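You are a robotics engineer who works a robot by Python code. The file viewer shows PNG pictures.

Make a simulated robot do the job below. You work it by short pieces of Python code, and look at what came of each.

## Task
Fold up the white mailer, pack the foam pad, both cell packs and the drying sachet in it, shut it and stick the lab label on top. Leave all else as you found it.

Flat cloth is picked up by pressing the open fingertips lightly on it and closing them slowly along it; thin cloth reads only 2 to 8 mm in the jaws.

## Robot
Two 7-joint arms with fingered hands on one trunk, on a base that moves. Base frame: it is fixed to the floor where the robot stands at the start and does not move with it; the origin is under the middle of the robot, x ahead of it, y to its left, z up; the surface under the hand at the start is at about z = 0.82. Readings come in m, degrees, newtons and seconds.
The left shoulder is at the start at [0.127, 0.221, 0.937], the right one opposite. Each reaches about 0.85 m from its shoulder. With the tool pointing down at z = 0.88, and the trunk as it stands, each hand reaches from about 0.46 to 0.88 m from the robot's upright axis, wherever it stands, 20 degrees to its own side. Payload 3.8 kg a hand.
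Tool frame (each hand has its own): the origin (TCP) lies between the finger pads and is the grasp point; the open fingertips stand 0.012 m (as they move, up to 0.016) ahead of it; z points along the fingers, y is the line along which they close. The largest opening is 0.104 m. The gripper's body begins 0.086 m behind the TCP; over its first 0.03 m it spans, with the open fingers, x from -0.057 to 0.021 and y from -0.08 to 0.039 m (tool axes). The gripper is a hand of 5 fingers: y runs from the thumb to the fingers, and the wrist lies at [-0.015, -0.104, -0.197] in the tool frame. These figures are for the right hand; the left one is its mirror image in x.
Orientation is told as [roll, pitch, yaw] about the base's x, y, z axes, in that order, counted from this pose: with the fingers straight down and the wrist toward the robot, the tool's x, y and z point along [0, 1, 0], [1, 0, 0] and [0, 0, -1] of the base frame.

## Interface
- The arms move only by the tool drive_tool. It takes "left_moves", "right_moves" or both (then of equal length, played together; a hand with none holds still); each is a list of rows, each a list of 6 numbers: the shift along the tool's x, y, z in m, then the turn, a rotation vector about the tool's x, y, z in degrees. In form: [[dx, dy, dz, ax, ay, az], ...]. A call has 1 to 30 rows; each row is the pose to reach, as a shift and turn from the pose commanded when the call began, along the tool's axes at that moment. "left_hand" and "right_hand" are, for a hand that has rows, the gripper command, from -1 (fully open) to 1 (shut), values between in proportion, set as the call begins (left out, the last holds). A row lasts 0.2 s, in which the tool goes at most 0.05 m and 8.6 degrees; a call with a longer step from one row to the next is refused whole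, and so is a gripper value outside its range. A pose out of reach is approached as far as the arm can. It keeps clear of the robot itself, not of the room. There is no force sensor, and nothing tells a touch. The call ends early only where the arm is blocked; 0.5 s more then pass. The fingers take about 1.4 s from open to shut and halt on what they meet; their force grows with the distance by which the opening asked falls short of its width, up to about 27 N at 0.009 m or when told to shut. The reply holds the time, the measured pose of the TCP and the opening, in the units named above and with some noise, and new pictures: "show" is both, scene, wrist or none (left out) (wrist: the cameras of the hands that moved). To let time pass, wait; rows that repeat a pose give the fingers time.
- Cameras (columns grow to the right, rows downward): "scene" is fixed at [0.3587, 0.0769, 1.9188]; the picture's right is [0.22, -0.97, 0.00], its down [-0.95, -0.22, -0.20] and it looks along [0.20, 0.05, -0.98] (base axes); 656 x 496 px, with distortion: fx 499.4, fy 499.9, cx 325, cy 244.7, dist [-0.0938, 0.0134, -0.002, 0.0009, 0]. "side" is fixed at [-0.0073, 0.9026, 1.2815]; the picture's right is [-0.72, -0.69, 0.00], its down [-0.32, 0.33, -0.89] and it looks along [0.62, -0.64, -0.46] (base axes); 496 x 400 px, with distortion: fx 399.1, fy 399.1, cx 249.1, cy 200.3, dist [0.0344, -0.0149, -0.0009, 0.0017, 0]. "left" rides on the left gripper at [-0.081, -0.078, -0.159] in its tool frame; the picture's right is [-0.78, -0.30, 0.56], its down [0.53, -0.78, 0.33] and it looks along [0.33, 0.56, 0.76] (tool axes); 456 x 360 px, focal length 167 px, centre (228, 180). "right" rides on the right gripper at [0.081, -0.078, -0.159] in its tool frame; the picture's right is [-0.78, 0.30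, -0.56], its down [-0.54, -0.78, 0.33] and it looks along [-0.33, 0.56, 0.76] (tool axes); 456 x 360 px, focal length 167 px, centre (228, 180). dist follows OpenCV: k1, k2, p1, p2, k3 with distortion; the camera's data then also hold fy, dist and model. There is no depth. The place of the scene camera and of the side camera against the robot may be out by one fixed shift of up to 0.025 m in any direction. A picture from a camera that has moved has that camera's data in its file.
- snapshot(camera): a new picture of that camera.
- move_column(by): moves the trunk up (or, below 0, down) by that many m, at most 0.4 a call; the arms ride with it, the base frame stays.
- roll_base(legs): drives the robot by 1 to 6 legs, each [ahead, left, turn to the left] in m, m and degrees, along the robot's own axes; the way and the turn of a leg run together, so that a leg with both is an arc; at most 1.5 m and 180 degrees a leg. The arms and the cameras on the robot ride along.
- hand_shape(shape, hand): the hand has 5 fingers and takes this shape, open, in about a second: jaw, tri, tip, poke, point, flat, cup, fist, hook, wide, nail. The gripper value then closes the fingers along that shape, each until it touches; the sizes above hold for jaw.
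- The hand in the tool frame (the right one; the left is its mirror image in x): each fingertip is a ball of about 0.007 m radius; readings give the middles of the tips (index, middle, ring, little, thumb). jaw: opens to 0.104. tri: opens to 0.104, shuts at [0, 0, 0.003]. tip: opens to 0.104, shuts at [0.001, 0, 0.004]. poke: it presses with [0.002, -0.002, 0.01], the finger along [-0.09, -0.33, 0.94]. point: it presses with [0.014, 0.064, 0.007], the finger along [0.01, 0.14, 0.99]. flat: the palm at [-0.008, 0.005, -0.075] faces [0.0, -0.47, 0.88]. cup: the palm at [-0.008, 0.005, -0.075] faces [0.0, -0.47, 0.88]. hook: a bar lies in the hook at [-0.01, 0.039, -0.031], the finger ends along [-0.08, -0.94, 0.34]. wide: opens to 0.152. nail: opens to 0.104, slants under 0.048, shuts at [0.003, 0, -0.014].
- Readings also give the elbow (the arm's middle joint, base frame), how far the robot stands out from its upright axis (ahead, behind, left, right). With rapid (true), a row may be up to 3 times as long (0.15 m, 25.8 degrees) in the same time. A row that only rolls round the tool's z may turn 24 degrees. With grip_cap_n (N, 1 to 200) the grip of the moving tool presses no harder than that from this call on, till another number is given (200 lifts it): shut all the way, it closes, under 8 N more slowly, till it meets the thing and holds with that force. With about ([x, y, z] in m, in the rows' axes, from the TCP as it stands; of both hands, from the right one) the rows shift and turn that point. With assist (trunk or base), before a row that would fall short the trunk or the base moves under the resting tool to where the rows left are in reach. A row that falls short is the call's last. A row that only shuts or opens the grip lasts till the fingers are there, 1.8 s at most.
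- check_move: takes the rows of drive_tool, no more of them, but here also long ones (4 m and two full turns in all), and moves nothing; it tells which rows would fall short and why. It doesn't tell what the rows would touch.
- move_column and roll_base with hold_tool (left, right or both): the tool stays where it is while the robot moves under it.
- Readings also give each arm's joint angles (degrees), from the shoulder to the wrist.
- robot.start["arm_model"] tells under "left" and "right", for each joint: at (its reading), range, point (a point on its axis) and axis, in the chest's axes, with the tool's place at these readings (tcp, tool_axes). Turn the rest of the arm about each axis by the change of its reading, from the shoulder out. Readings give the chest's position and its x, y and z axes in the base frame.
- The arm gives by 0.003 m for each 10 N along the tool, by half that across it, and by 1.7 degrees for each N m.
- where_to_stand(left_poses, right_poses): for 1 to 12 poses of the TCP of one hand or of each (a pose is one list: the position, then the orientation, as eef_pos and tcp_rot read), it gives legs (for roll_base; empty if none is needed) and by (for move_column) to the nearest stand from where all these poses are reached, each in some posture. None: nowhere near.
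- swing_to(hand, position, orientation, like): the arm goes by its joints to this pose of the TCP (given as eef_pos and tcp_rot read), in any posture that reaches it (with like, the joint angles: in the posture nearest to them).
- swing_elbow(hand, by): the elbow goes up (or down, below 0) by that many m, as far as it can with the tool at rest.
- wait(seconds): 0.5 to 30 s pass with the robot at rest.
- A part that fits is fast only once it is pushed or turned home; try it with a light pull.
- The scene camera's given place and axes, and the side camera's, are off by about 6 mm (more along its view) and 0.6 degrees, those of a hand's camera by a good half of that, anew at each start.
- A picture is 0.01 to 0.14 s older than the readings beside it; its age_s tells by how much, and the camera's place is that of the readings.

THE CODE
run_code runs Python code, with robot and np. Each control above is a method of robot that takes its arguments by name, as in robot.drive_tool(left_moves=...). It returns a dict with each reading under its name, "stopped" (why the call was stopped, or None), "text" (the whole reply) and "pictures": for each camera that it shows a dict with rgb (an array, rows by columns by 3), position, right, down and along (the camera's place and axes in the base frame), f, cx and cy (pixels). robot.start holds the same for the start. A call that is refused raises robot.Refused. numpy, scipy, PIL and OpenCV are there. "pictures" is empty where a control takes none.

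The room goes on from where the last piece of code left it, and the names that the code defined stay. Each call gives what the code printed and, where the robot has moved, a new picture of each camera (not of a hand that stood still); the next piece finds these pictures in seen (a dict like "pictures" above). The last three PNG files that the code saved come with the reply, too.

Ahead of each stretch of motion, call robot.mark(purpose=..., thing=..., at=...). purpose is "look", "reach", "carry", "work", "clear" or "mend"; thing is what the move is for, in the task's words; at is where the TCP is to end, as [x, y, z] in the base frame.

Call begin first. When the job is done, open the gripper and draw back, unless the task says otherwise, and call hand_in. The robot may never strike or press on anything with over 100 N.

Request:
begin()

```text
The code runs in /workdir/runs/start0.
time: 0.0
left_eef_pos: [0.473, 0.192, 1.0202]
left_tcp_rot: [0.0, 0.0, 0.0]
left_width: 0.1037
left_shape: jaw
left_fingertips: [[-0.0062, 0.0569, 0.0027], [0.011, 0.0591, 0.0035], [0.0274, 0.0603, -0.0003], [0.0423, 0.0568, -0.0192], [-0.0006, -0.0587, 0.0016]]
left_joint angles: [127.6, 54.2, -48.8, 118.1, 87.4, -115.2, 58.4]
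left_elbow: [0.3071, 0.4451, 0.998]
right_eef_pos: [0.4846, -0.149, 1.0696]
right_tcp_rot: [0.0, 0.0, -0.2]
right_width: 0.1037
right_shape: jaw
right_fingertips: [[0.0064, 0.0588, 0.0027], [-0.0108, 0.0588, 0.0043], [-0.0285, 0.0588, -0.0006], [-0.0429, 0.0576, -0.0186], [-0.0003, -0.0588, 0.0023]]
right_joint angles: [140.8, 44.1, -58.5, 106.2, 89.0, -115.2, 59.8]
right_elbow: [0.3259, -0.4078, 1.0487]
trunk travel left (down, up): [-0.05, 0.406]
robot x, y, heading: [0.0022, 0.0027, -0.1]
stands out: [0.561, 0.316, 0.522, 0.483]
chest position: [0.0906, 0.0002, 0.9531]
chest axes: [[0.9097, 0.0, -0.4153], [0.0, 1.0, 0.0], [0.4153, 0.0, 0.9097]]
at 0 s; pictures: scene, right, left, side
```

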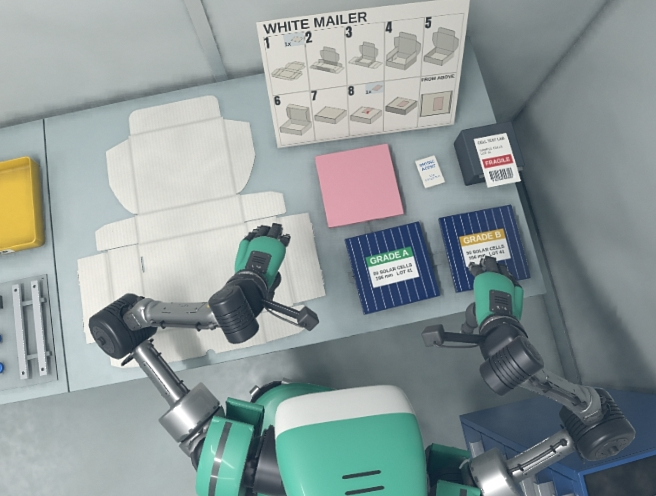

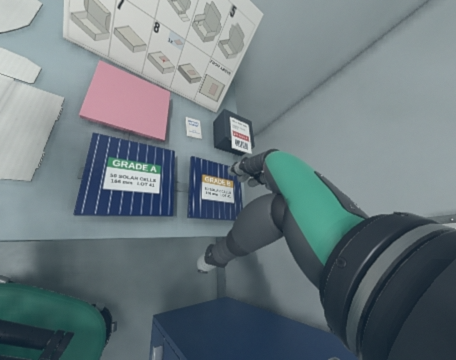

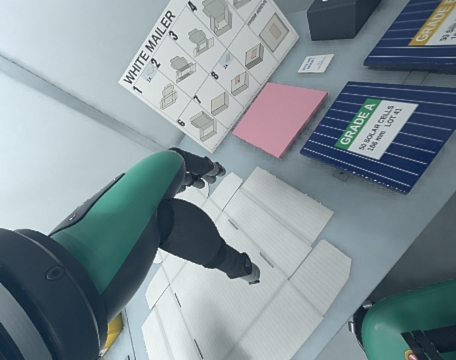

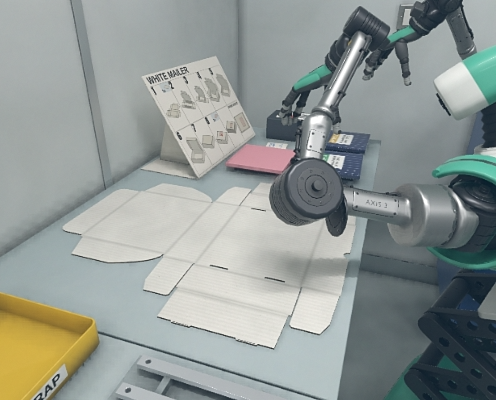

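```python
import numpy as np, cv2, os
from PIL import Image
S=robot.start
print(S.keys())
for k,v in S['pictures'].items():
    print(k,{a:(b if a!='rgb' else b.shape) for a,b in v.items()})
print(S['arm_model'])
print(os.listdir('.'))
def crop(pic,box,s,name):
    im=Image.fromarray(pic['rgb'] if isinstance(pic,dict) else pic).crop(box)
    im=im.resize((int(im.width*s),int(im.height*s)),Image.LANCZOS); im.save(name)
crop(S['pictures']['scene'],(245,0,485,160),5,'a.png')
crop(S['pictures']['scene'],(60,80,350,380),4,'b.png')
crop(S['pictures']['side'],(40,150,380,370),4,'c.png')
```

```text
dict_keys(['stopped', 'text', 'time', 'left_eef_pos', 'left_tcp_rot', 'left_width', 'left_shape', 'left_fingertips', 'left_joint angles', 'left_elbow', 'right_eef_pos', 'right_tcp_rot', 'right_width', 'right_shape', 'right_fingertips', 'right_joint angles', 'right_elbow', 'trunk travel left (down, up)', 'robot x, y, heading', 'stands out', 'chest position', 'chest axes', 'pictures', 'arm_model'])
scene {'position': array([0.3587, 0.0769, 1.9188]), 'right': array([ 0.2233, -0.9747,  0.    ]), 'down': array([-0.9546, -0.2187, -0.2024]), 'along': array([ 0.1973,  0.0452, -0.9793]), 'f': 499.4, 'cx': 325.0, 'cy': 244.7, 'fy': 499.9, 'dist': array([-0.0938,  0.0134, -0.002 ,  0.0009,  0.    ]), 'model': 'radial', 'age_s': 0.056, 'rgb': (496, 656, 3)}
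right {'position': array([ 0.4067, -0.0675,  1.2285]), 'right': array([ 0.2953, -0.7756,  0.5578]), 'down': array([-0.7783, -0.5339, -0.3305]), 'along': array([ 0.5542, -0.3366, -0.7613]), 'f': 167.1, 'cx': 228.0, 'cy': 180.0, 'age_s': 0.041, 'rgb': (360, 456, 3)}
left {'position': array([0.3937, 0.1096, 1.1779]), 'right': array([-0.2963, -0.7762, -0.5565]), 'down': array([-0.7769,  0.5348, -0.3323]), 'along': array([ 0.5556,  0.3338, -0.7616]), 'f': 167.1, 'cx': 228.0, 'cy': 180.0, 'age_s': 0.028, 'rgb': (360, 456, 3)}
side {'position': array([-0.0073,  0.9026,  1.2815]), 'right': array([-0.7205, -0.6934,  0.    ]), 'down': array([-0.3162,  0.3286, -0.89  ]), 'along': array([ 0.6171, -0.6413, -0.456 ]), 'f': 399.1, 'cx': 249.1, 'cy': 200.3, 'fy': 399.1, 'dist': array([ 0.0344, -0.0149, -0.0009,  0.0017,  0.    ]), 'model': 'radial', 'age_s': 0.022, 'rgb': (400, 496, 3)}
{'left': {'at': [127.65, 54.18, -48.79, 118.14, 87.39, -115.17, 58.38], 'range': [[-66.0, 170.0], [-23.0, 147.0], [-147.0, 147.0], [2.0, 144.0], [-164.0, 164.0], [-115.0, 115.0], [-172.0, 172.0]], 'point': [[0.0396, 0.1521, 0.0001], [0.0396, 0.2211, 0.0001], [0.0801, 0.2921, 0.0315], [0.1772, 0.4448, 0.131], [0.1749, 0.379, 0.2179], [0.142, 0.2071, 0.3561], [0.1903, 0.2071, 0.3299]], 'axis': [[0.0, -1.0, 0.0], [-0.6111, 0.0, 0.7916], [-0.4633, -0.8108, -0.3577], [0.8826, -0.3856, -0.2691], [0.1477, 0.7707, -0.6199], [-0.4058, -0.5243, -0.7486], [-0.8791, 0.0, 0.4766]], 'slides': [False, False, False, False, False, False, False], 'tcp': [0.3189, 0.1921, 0.2201], 'tool_axes': [[0.0, 1.0, 0.0], [0.9097, 0.0, 0.4153], [0.4153, 0.0, -0.9097]]}, 'right': {'at': [140.81, 44.08, -58.49, 106.18, 89.0, -115.17, 59.78], 'range': [[-66.0, 170.0], [-23.0, 147.0], [-147.0, 147.0], [2.0, 144.0], [-164.0, 164.0], [-115.0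, 115.0], [-172.0, 172.0]], 'point': [[0.0396, -0.1521, 0.0001], [0.0396, -0.2211, 0.0001], [0.0793, -0.2821, 0.0489], [0.1712, -0.4062, 0.1861], [0.1674, -0.3388, 0.2718], [0.1327, -0.1644, 0.4064], [0.181, -0.1644, 0.3801]], 'axis': [[0.0, -1.0, 0.0], [0.7753, 0.0, -0.6317], [0.4537, -0.6957, 0.5569], [-0.8906, -0.3755, 0.2566], [-0.1558, 0.782, 0.6035], [0.4116, -0.504, 0.7593], [0.879, -0.0006, -0.4769]], 'slides': [False, False, False, False, False, False, False], 'tcp': [0.3096, -0.1495, 0.2703], 'tool_axes': [[0.0009, 1.0, 0.0003], [0.9098, -0.0009, 0.415], [0.415, -0.0001, -0.9098]]}}
['now.json', '.link', '.new', '.mark', '.shown', 'printed.txt', 'pics']
at 0 s; pictures: a.png, b.png, c.png
```

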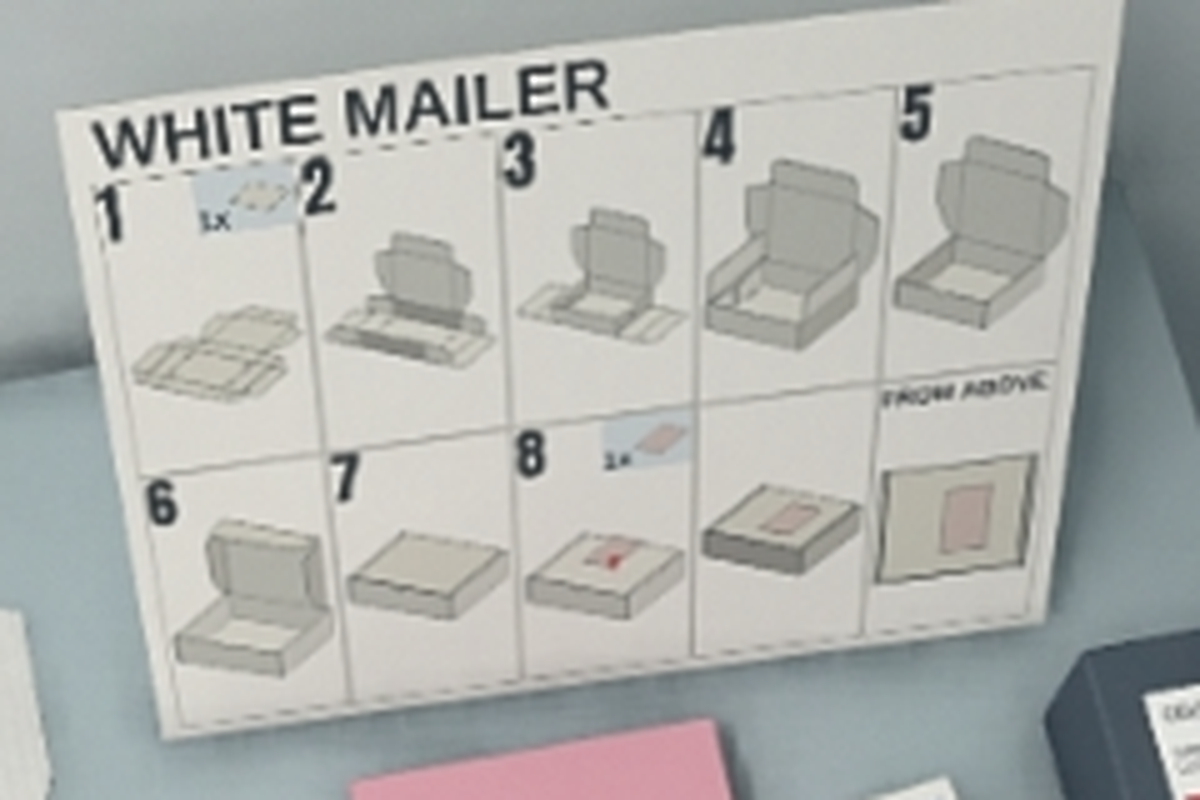

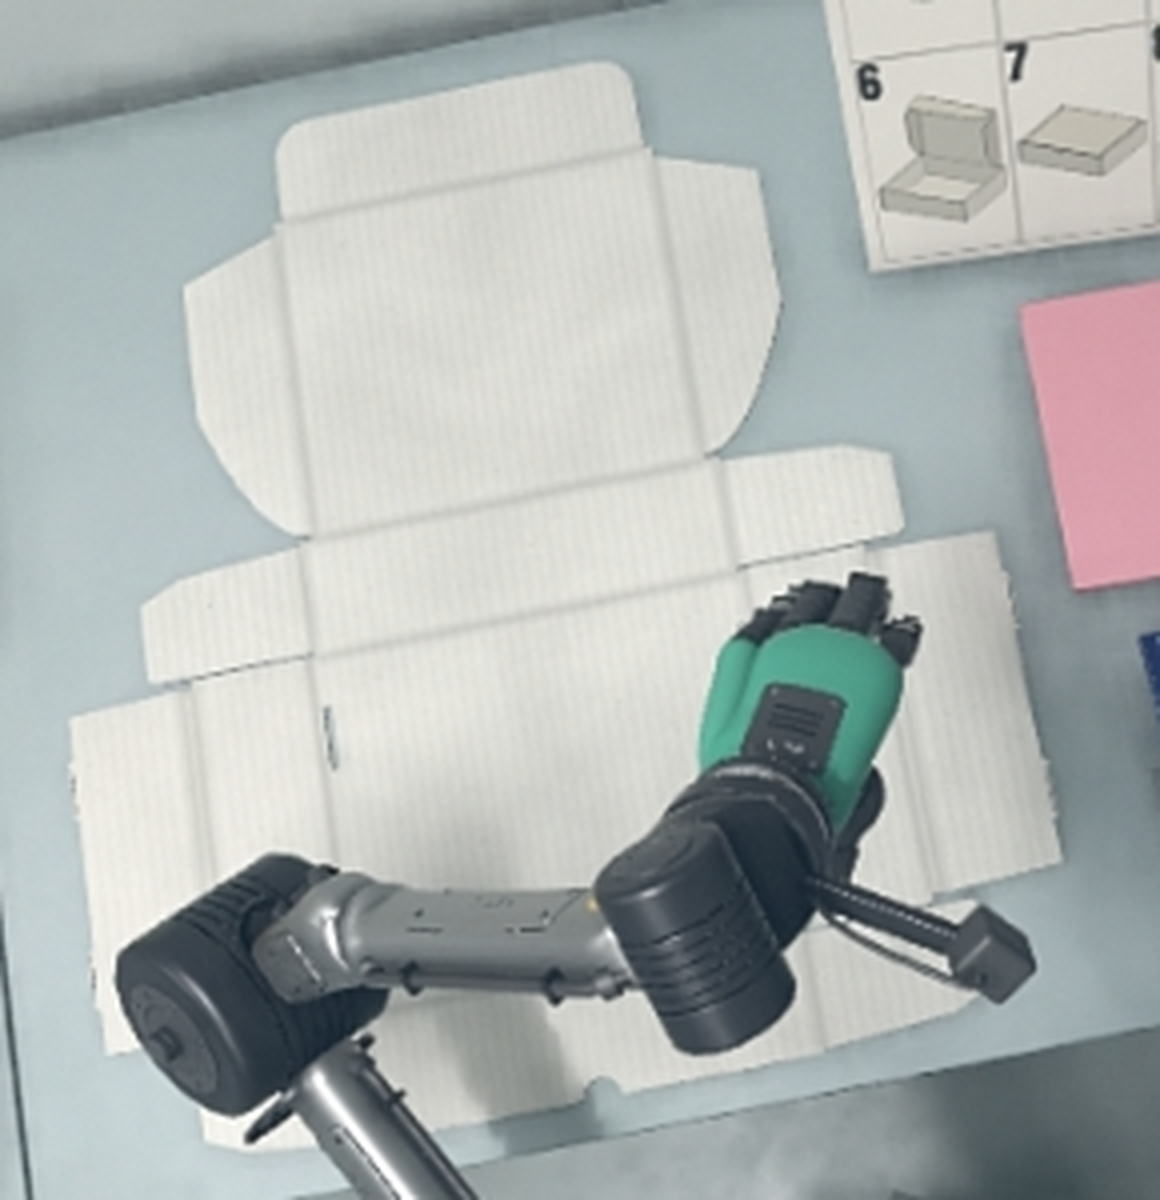

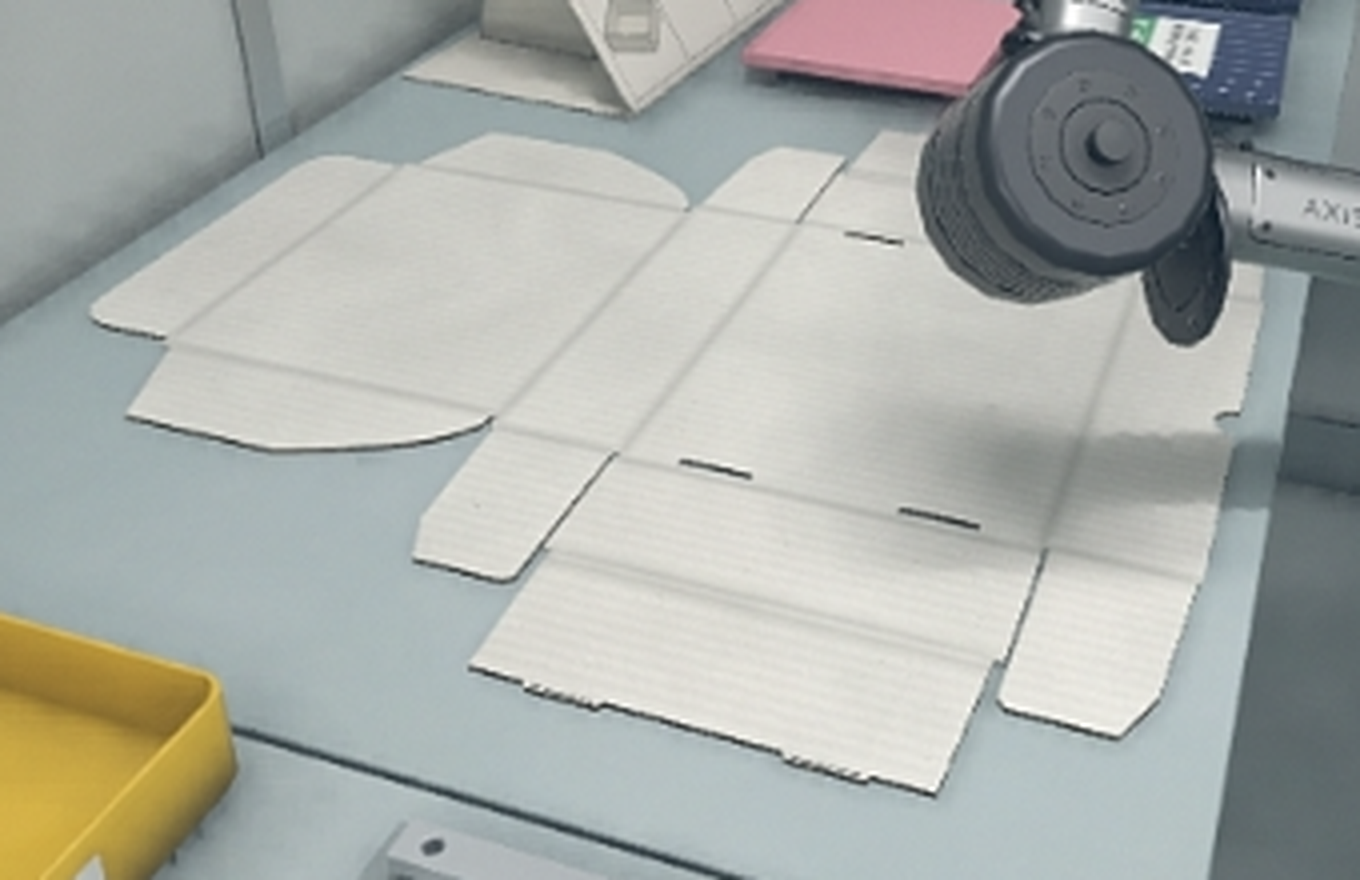

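```python
from scipy.spatial.transform import Rotation as Rot
from PIL import ImageDraw
def avg(cam,n=8):
    ps=[]
    for i in range(n):
        r=robot.snapshot(camera=cam)
        p=r['pictures'][cam]; ps.append(p['rgb'].astype(float))
    p=dict(p); p['rgb']=np.clip(np.mean(ps,0)+.5,0,255).astype(np.uint8); return p
def camR(p): 
    R=np.array([p['right'],p['down'],p['along']],float)
    u,s,vt=np.linalg.svd(R); return u@vt
def Kd(p):
    return np.array([[p['f'],0,p['cx']],[0,p.get('fy',p['f']),p['cy']],[0,0,1]],float), np.array(p.get('dist',np.zeros(5)),float)
def proj(p,X):
    X=np.asarray(X,float).reshape(-1,3)
    Xc=(X-p['position'])@camR(p).T
    K,d=Kd(p)
    x=Xc[:,0]/Xc[:,2]; y=Xc[:,1]/Xc[:,2]
    r2=x*x+y*y; k=1+d[0]*r2+d[1]*r2**2+d[4]*r2**3
    xd=x*k+2*d[2]*x*y+d[3]*(r2+2*x*x); yd=y*k+d[2]*(r2+2*y*y)+2*d[3]*x*y
    uv=np.stack([K[0,0]*xd+K[0,2],K[1,1]*yd+K[1,2]],1)
    uv[Xc[:,2]<0.01]=-1e4
    return uv
def ray(p,uv):
    K,d=Kd(p); uv=np.asarray(uv,float).reshape(-1,1,2)
    n=cv2.undistortPoints(uv,K,d).reshape(-1,2)
    v=np.c_[n,np.ones(len(n))]@camR(p); return v/np.linalg.norm(v,axis=1,keepdims=True)
def onz(p,uv,z):
    v=ray(p,uv); t=(z-p['position'][2])/v[:,2]; return p['position']+v*t[:,None]
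def tri(obs):
    A=np.zeros((3,3));b=np.zeros(3);L=[]
    for p,uv in obs:
        v=ray(p,uv)[0]; M=np.eye(3)-np.outer(v,v); A+=M; b+=M@p['position']; L.append((M,p['position']))
    X=np.linalg.solve(A,b); return X,[round(float(np.linalg.norm(M@(X-o))),4) for M,o in L]
def topdown(p,x0,x1,y0,y1,z,res=0.0006,name=None,grid=0.05):
    xs=np.arange(x1,x0,-res); ys=np.arange(y1,y0,-res)
    Y,X=np.meshgrid(ys,xs)
    uv=proj(p,np.c_[X.ravel(),Y.ravel(),np.full(X.size,z)]).reshape(X.shape+(2,)).astype(np.float32)
    im=cv2.remap(p['rgb'],uv[...,0],uv[...,1],cv2.INTER_CUBIC)
    I=Image.fromarray(im); D=ImageDraw.Draw(I)
    if grid:
        for x in np.arange(np.ceil(x0/grid)*grid,x1,grid):
            for y in np.arange(np.ceil(y0/grid)*grid,y1,grid):
                c,r=(y1-y)/res,(x1-x)/res; D.line([c-3,r,c+3,r],fill=(255,0,0)); D.line([c,r-3,c,r+3],fill=(255,0,0))
            D.text((2,(x1-x)/res),'%.2f'%x,fill=(255,0,0))
        for y in np.arange(np.ceil(y0/grid)*grid,y1,grid): D.text(((y1-y)/res,2),'%.2f'%y,fill=(255,0,0))
    if name: I.save(name)
    return I
P0={c:avg(c,12) for c in ['scene','side','left','right']}
print(robot.snapshot(camera='scene')['time'])
topdown(P0['scene'],0.25,1.0,-0.35,0.7,0.82,0.0007,'a.png')
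topdown(P0['side'],0.25,1.0,-0.35,0.7,0.82,0.0007,'b.png')
crop(P0['side'],(130,40,400,210),5,'c.png')
```

```text
Traceback (most recent call last):
  File "code2", line 51, in <module>
    print(robot.snapshot(camera='scene')['time'])
          ~~~~~~~~~~~~~~~~~~~~~~~~~~~~~~^^^^^^^^
KeyError: 'time'
at 0 s; pictures: none, as the robot has not moved
```

```python
topdown(P0['scene'],0.25,1.0,-0.35,0.7,0.82,0.0007,'a.png')
topdown(P0['side'],0.25,1.0,-0.35,0.7,0.82,0.0007,'b.png')
crop(P0['side'],(130,40,400,210),5,'c.png')
```

```text
at 0 s; pictures: a.png, b.png, c.png
```

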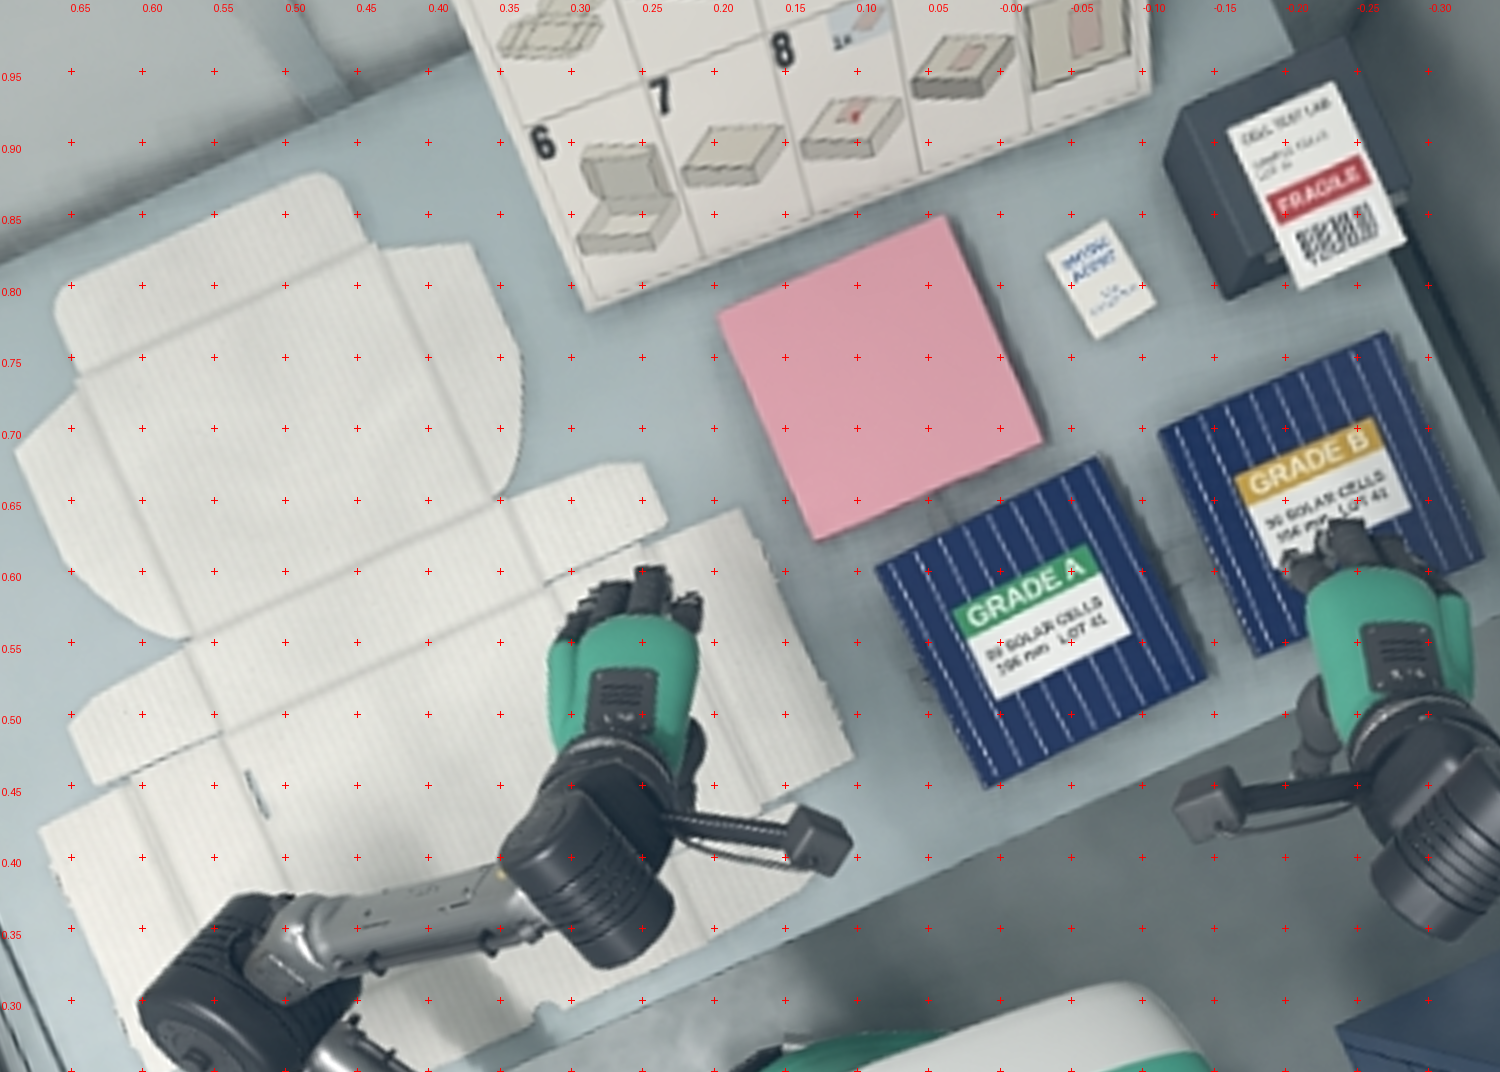

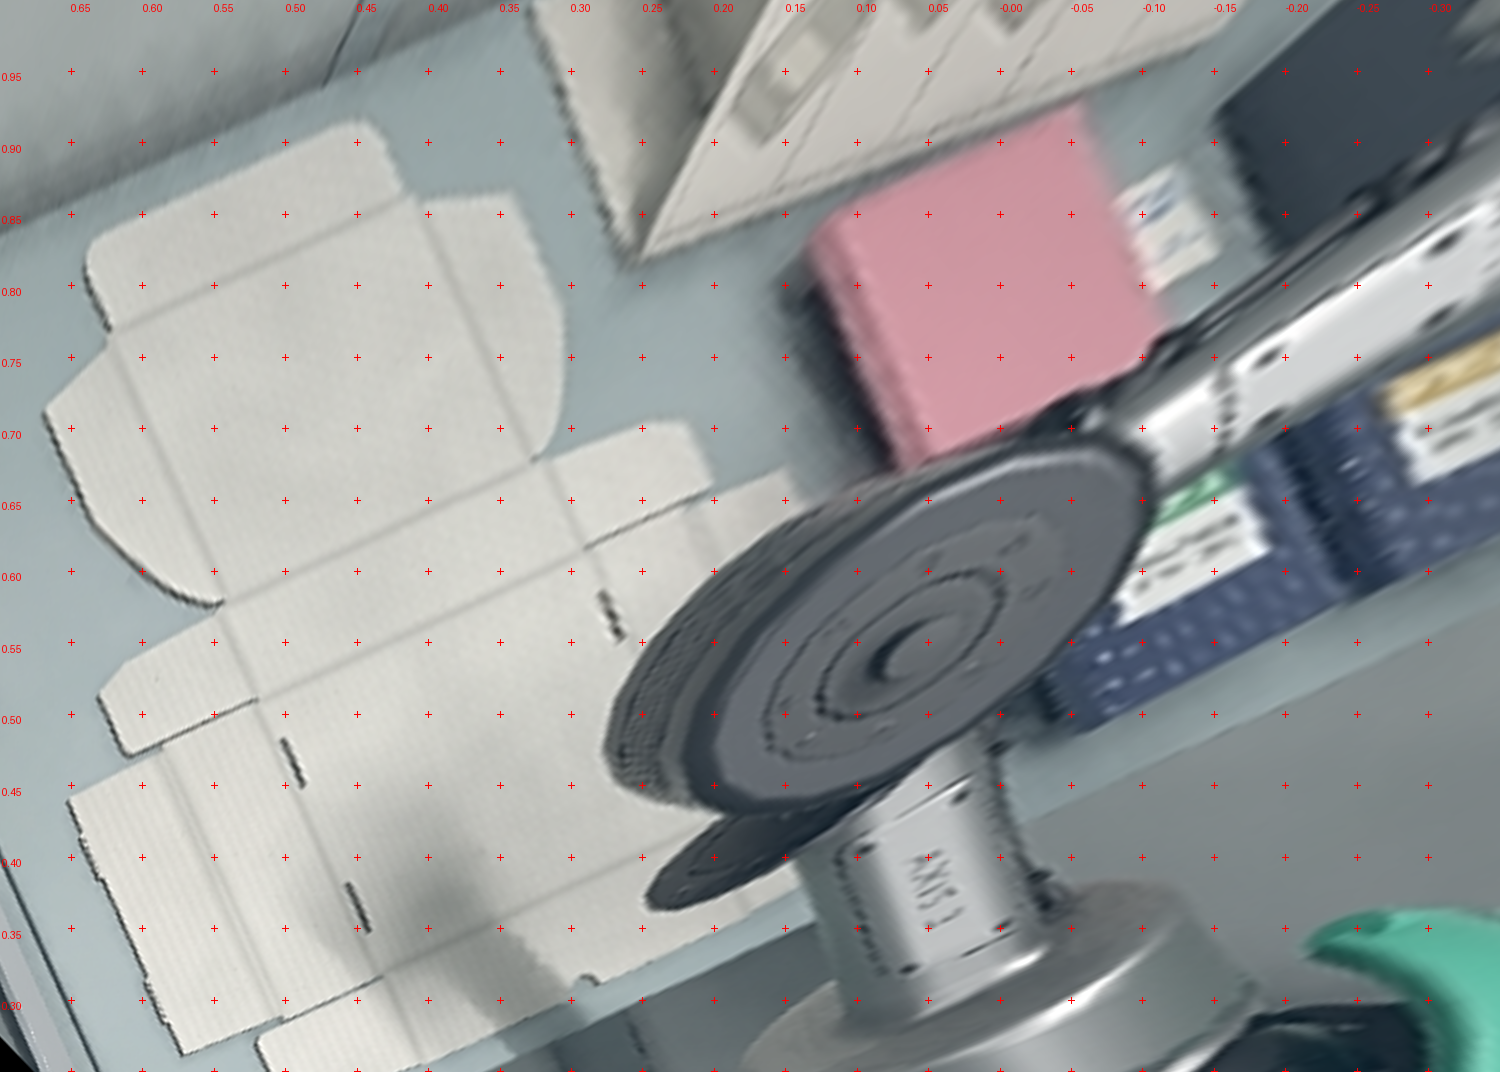

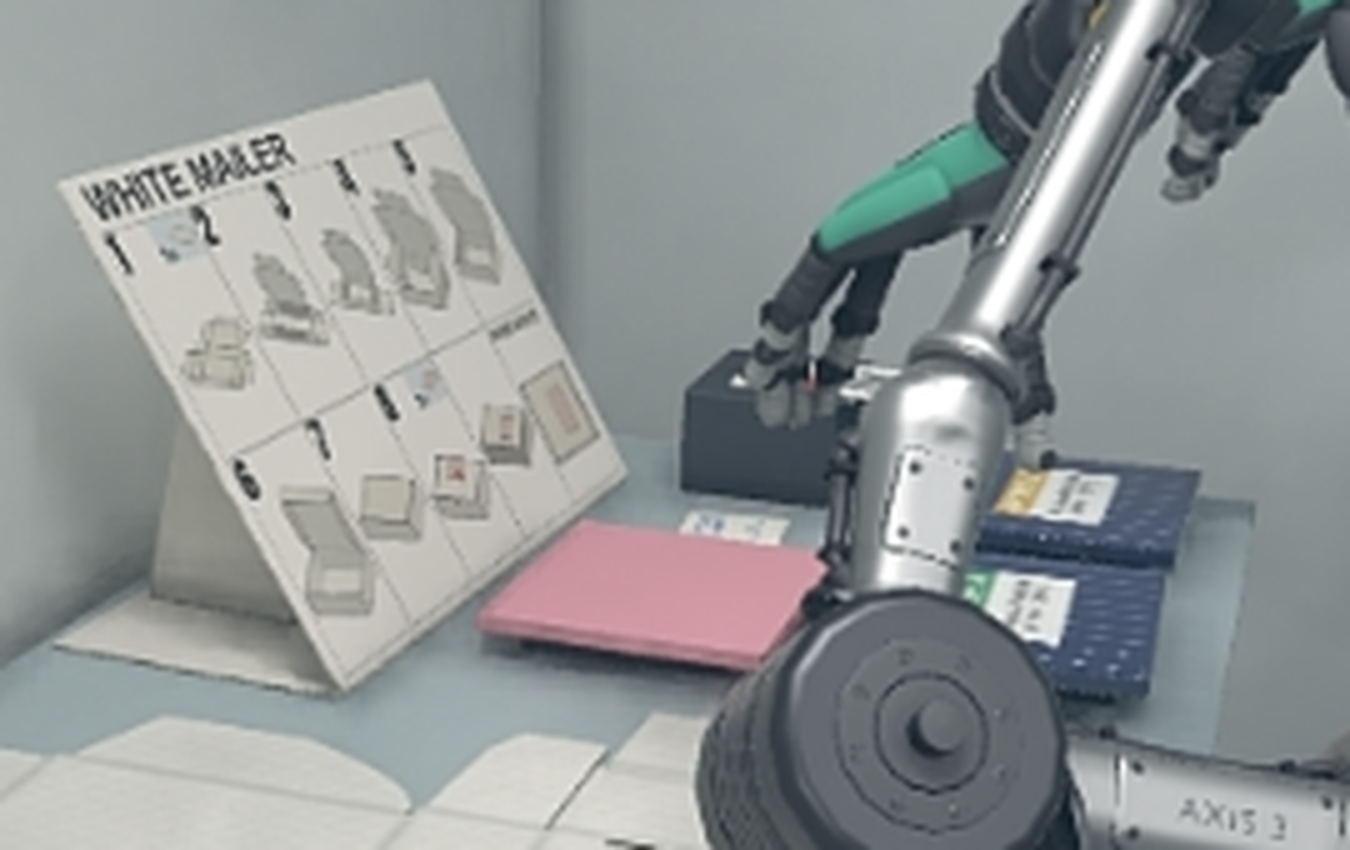

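```python
crop(P0['left'],(110,0,456,360),3.5,'a.png')
crop(P0['right'],(0,0,300,260),4.5,'b.png')
crop(P0['scene'],(300,110,560,330),5,'c.png')
```

```text
at 0 s; pictures: a.png, b.png, c.png
```

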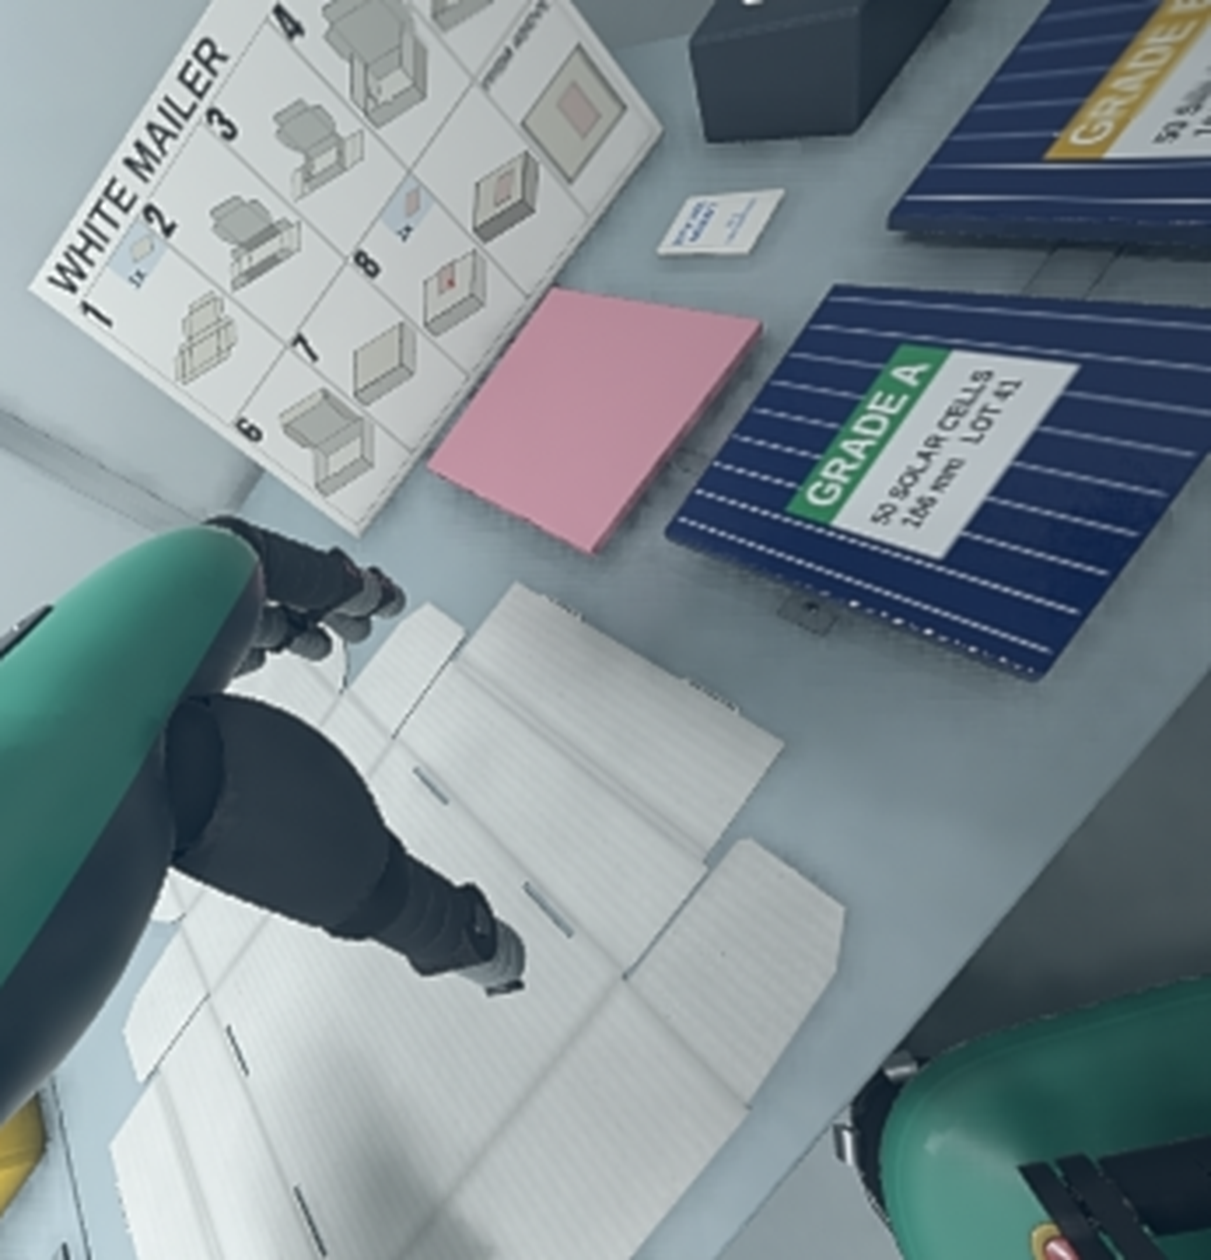

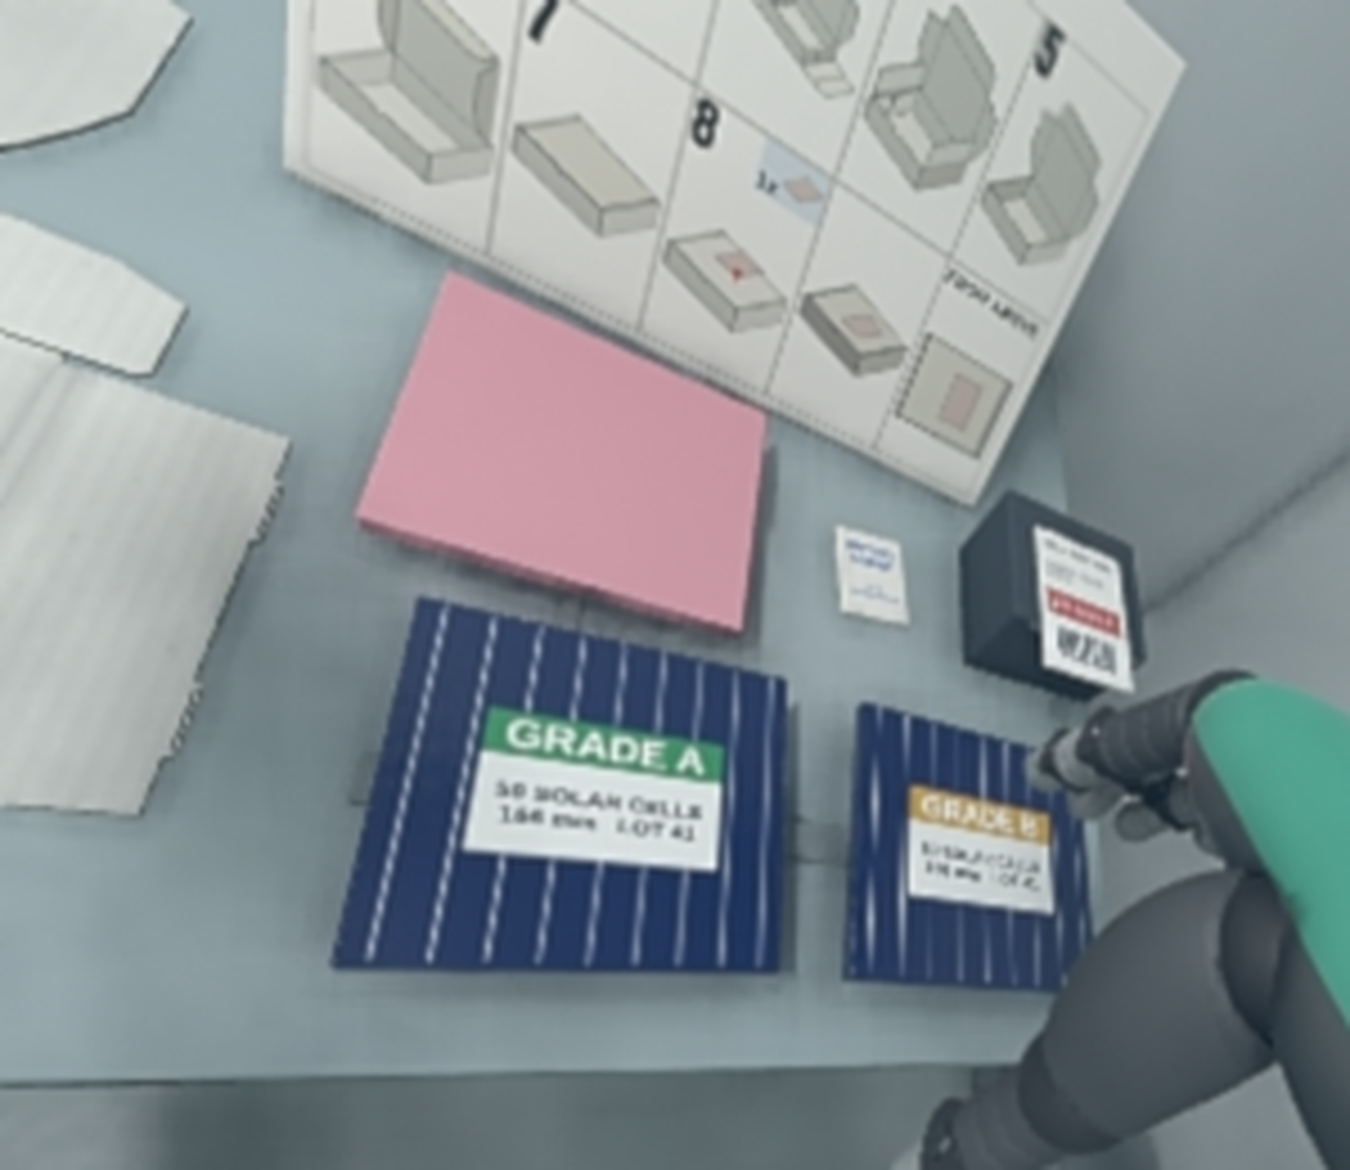

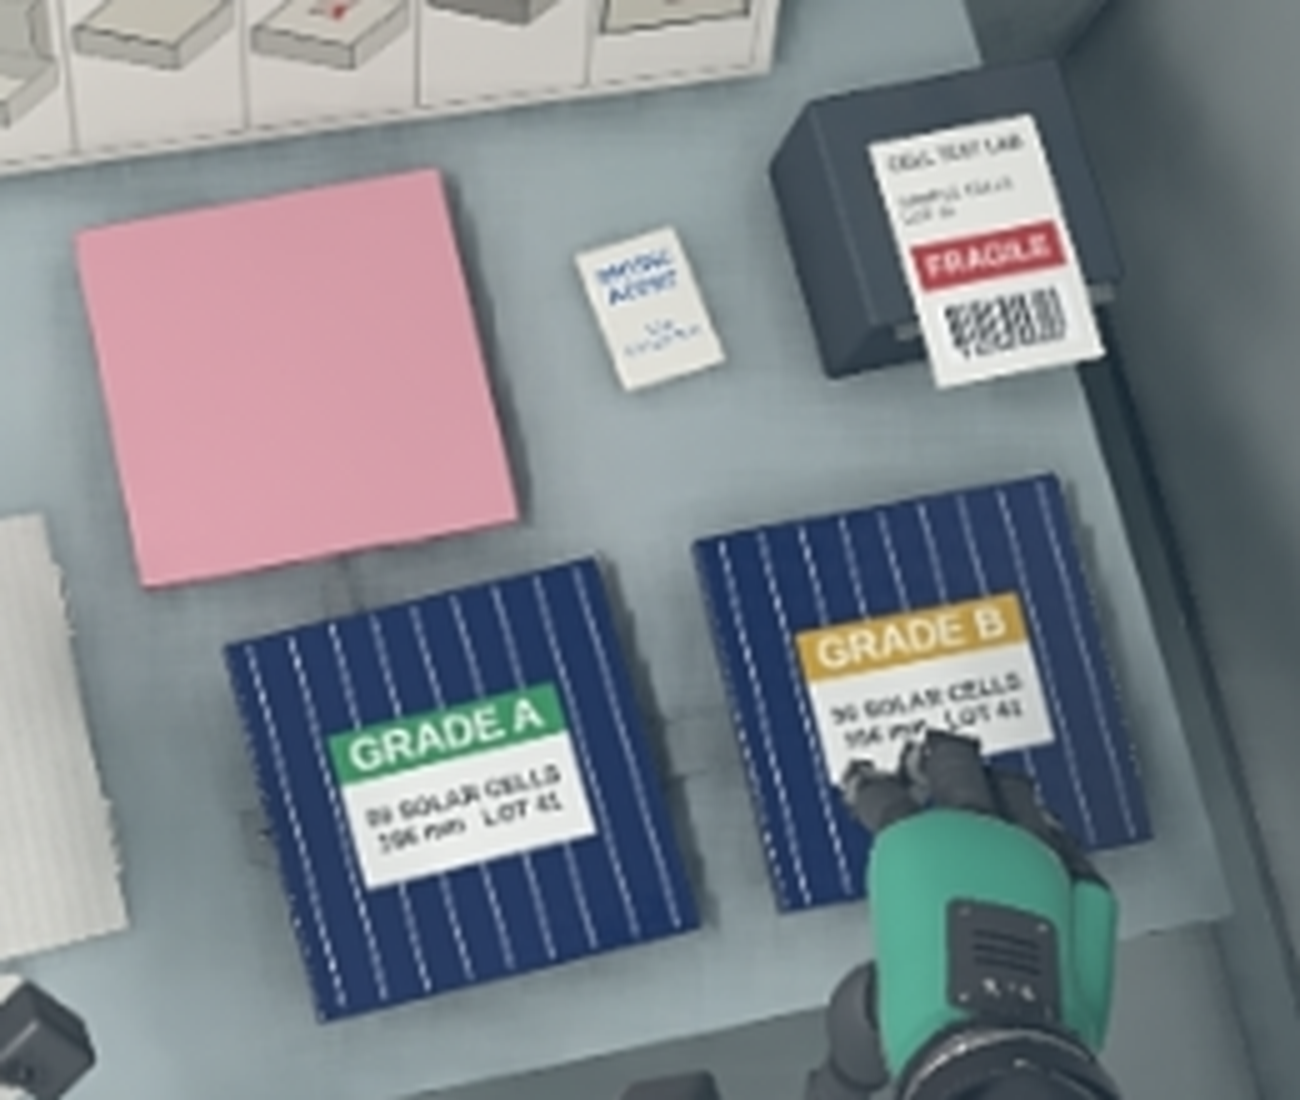

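```python
from scipy.optimize import least_squares
OBS=[]
def add(cam,org,s,d):
    for k,(u,v) in d.items(): OBS.append((cam,k,(org[0]+u/s-.5,org[1]+v/s-.5)))
add('left',(110,0),3.5,dict(fFL=(428,465),fFR=(553,288),fNR=(762,321),fNL=(592,546),aTL=(786,512),aTR=(897,346),aBR=(1079,365),aBL=(944,558),AFL=(666,533),AFR=(833,284),ANL=(1043,676),sFL=(657,252),sFR=(691,195),sNR=(784,189),sNL=(749,252),gBL=(359,537),gBR=(662,131),gTL=(29,289),mRIF=(517,582),mRIN=(784,744),mFR=(626,977),mBR=(394,737),mBL=(208,995),mLIF=(110,1146),bTL=(1045,158),mSLB0=(229,1025),mSLB1=(246,1076),mSLF0=(296,1187),mSLF1=(325,1255),mSRB0=(416,769),mSRB1=(448,802),mSRF0=(526,885),mSRF1=(572,936),mFRT=(749,1107)))
add('right',(0,0),4.5,dict(fFL=(448,269),fFR=(768,411),fNR=(742,625),fNL=(357,514),aTL=(490,707),aTR=(724,744),aBR=(716,871),aBL=(463,850),AFL=(419,597),AFR=(786,679),ANR=(779,971),ANL=(332,965),BFL=(861,703),BNL=(846,977),bTL=(911,785),bTR=(1050,809),bBR=(1053,913),sFL=(836,526),sFR=(898,541),sNR=(908,625),sNL=(841,611),lFL=(1035,526),lFR=(1115,557),lNR=(1133,690),lNL=(1043,666),gBL=(284,167),gBR=(974,505),gTR=(1186,65),mRIF=(291,439),mRIN=(140,814),mRD0=(191,19),mRD1=(133,112)))
add('scene',(300,110),5,dict(fFL=(76,235),fFR=(438,169),fNR=(518,519),fNL=(143,587),aTL=(331,735),aTR=(553,682),aBR=(597,833),aBL=(367,889),AFL=(224,647),AFR=(597,556),ANR=(700,927),ANL=(321,1022),BFL=(695,541),BFR=(1055,473),BNR=(1152,838),BNL=(783,912),bTL=(797,633),bTR=(1016,592),bBR=(1054,742),sFL=(574,254),sFR=(671,226),sNR=(726,360),sNL=(627,391),lFL=(868,144),lFR=(1030,115),lNR=(1104,355),lNL=(938,388),gBR=(771,72),mRIF=(43,514),mRIN=(128,927)))
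add('scene',(60,80),4,dict(gBL=(871,272),mRD0=(757,170),mRD1=(781,298),mLidR=(651,150),mLidL=(275,226),mLD0=(184,287),mLD1=(197,412),mHL=(307,540),mHR=(716,456),mBL=(313,656),mBR=(740,568),mLIF=(70,718),mSLB0=(327,705),mSLB1=(334,770),mLIN=(106,1053)))
add('scene',(245,0),5,dict(gTL=(57,108)))
add('side',(40,150),4,dict(gBL=(636,113),mRD0=(493,133),mRD1=(612,151),mLidR=(405,165),mLidL=(168,340),mLD0=(126,415),mLD1=(275,449),mHL=(494,420),mHR=(690,209),mBL=(616,453),mBR=(800,222),mLIF=(469,665),mLIN=(937,794),mFL=(1046,548),mRIF=(880,131),mSLB0=(680,461),mSLB1=(752,476),mSLF0=(898,510),mSLF1=(980,527),mSRB0=(845,234),mSRB1=(904,242),mFLT=(1200,582)))
add('side',(130,40),5,dict(fFL=(480,617),fFR=(583,520),gBR=(627,472),gTL=(57,184),gTR=(429,78),BNR=(1201,470),ANL=(1146,682)))
def adj(p,d):
    q=dict(p); R=camR(p)@Rot.from_rotvec(d[3:6]).as_matrix().T
    q['right'],q['down'],q['along']=R; q['position']=np.array(p['position'])+d[:3]; return q
def BA(PP,OBS,zprior=(0.822,0.004)):
    names=sorted({k for c,k,uv in OBS}); cams=list(PP)
    X0=[]
    for n in names:
        o=[(PP[c],uv) for c,k,uv in OBS if k==n]
        X0.append(tri(o)[0] if len(o)>1 else onz(o[0][0],o[0][1],0.822 if n[0]=='m' else .85)[0])
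    X0=np.array(X0); nc=len(cams)
    def un(x):
        sh=x[:3]; zt=x[3]; D=x[4:4+6*nc].reshape(nc,6); X=x[4+6*nc:].reshape(-1,3)
        Q={c:adj(PP[c],D[i]+(np.r_[sh,0,0,0] if c[:4] in('scen','side') else 0)) for i,c in enumerate(cams)}
        return sh,zt,D,X,Q
    idx={c:([names.index(k) for cc,k,uv in OBS if cc==c],np.array([uv for cc,k,uv in OBS if cc==c])) for c in cams}
    def f(x):
        sh,zt,D,X,Q=un(x); r=[sh/0.012,[(zt-zprior[0])/zprior[1]]]
        for i,c in enumerate(cams):
            fx=c[:4] in('scen','side')
            r+= [D[i,:3]/(0.004 if fx else .002),D[i,3:]/np.radians(.4 if fx else .22)]
            r.append(((proj(Q[c],X[idx[c][0]])-idx[c][1])/0.4).ravel())
        r.append([(X[j,2]-zt)/.0007 for j,n in enumerate(names) if n[0]=='m'])
        r.append((X-X0).ravel()/1.)
        return np.concatenate(r)
    s=least_squares(f,np.r_[0,0,0,.822,np.zeros(6*nc),X0.ravel()],loss='soft_l1',x_scale='jac')
    sh,zt,D,X,Q=un(s.x)
    print('shift',sh.round(4),'zt',zt)
    for i,c in enumerate(cams): print(c,D[i,:3].round(4),np.degrees(D[i,3:]).round(2),'rms',np.sqrt(np.mean((proj(Q[c],X[idx[c][0]])-idx[c][1])**2)).round(2))
    return dict(zip(names,X)),Q,sh,D,zt
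PT,Q0,sh,D0,zt=BA(P0,OBS)
for k,v in PT.items(): print(k,v.round(4))
```

```text
shift [-0.0077 -0.0037 -0.013 ] zt 0.8247546565787097
scene [ 0.0006 -0.0009 -0.0029] [-0.09 -0.09  0.13] rms 0.28
side [-0.0014  0.0005  0.0015] [-0.22  0.32 -0.04] rms 0.31
left [ 0.0047  0.0024 -0.0097] [ 0.02 -0.01 -0.17] rms 0.21
right [-0.003  -0.0021  0.0028] [-0.1  -0.12  0.16] rms 0.22
AFL [0.5871 0.0817 0.8503]
AFR [ 0.6635 -0.0668  0.8505]
ANL [0.439  0.007  0.8511]
ANR [ 0.5142 -0.1416  0.8508]
BFL [ 0.681  -0.1091  0.8473]
BFR [ 0.7488 -0.2616  0.8471]
BNL [ 0.5292 -0.1759  0.8457]
BNR [ 0.5941 -0.3257  0.8548]
aBL [ 4.973e-01 -4.000e-04  8.531e-01]
aBR [ 0.544  -0.0907  0.8505]
aTL [0.5588 0.03   0.8502]
aTR [ 0.6054 -0.0593  0.85  ]
bBR [ 0.6262 -0.2774  0.8539]
bTL [ 0.6483 -0.1593  0.8523]
bTR [ 0.6858 -0.2473  0.8631]
fFL [0.7562 0.1877 0.8522]
fFR [0.8233 0.0363 0.8536]
fNL [0.6042 0.1197 0.8551]
fNR [ 0.6717 -0.0306  0.8528]
gBL [0.767  0.2784 0.8289]
gBR [ 0.918  -0.1062  0.8298]
gTL [0.9069 0.3336 1.0838]
gTR [ 1.0566 -0.0535  1.0848]
lFL [ 0.8592 -0.1435  0.8964]
lFR [ 0.8868 -0.2093  0.9026]
lNL [ 0.7577 -0.192   0.8919]
lNR [ 0.786  -0.2582  0.8999]
mBL [0.4786 0.5297 0.825 ]
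mBR [0.5812 0.3074 0.825 ]
mFL [0.294  0.4437 0.8248]
mFLT [0.235  0.4161 0.8248]
mFR [0.3958 0.2216 0.8248]
mFRT [0.3363 0.195  0.8248]
mHL [0.5418 0.5533 0.8247]
mHR [0.6417 0.339  0.8243]
mLD0 [0.6717 0.6736 0.8246]
mLD1 [0.5968 0.6386 0.8247]
mLIF [0.4123 0.6565 0.8245]
mLIN [0.2403 0.578  0.8246]
mLidL [0.7197 0.6301 0.8254]
mLidR [0.8149 0.4264 0.8245]
mRD0 [0.8157 0.3604 0.8246]
mRD1 [0.7408 0.325  0.8249]
mRIF [0.6348 0.1749 0.8246]
mRIN [0.4626 0.0958 0.8245]
mSLB0 [0.4536 0.5126 0.8246]
mSLB1 [0.4198 0.4984 0.8255]
mSLF0 [0.3564 0.4688 0.8247]
mSLF1 [0.3236 0.4528 0.8248]
mSRB0 [0.5514 0.2987 0.8248]
mSRB1 [0.5194 0.283  0.8252]
mSRF0 [0.4541 0.2539 0.8248]
mSRF1 [0.4215 0.2399 0.8248]
sFL [ 0.8076 -0.035   0.8286]
sFR [ 0.829 -0.075  0.833]
sNL [ 0.7495 -0.0697  0.8266]
sNR [ 0.7743 -0.1109  0.828 ]
at 0 s; pictures: none, as the robot has not moved
```

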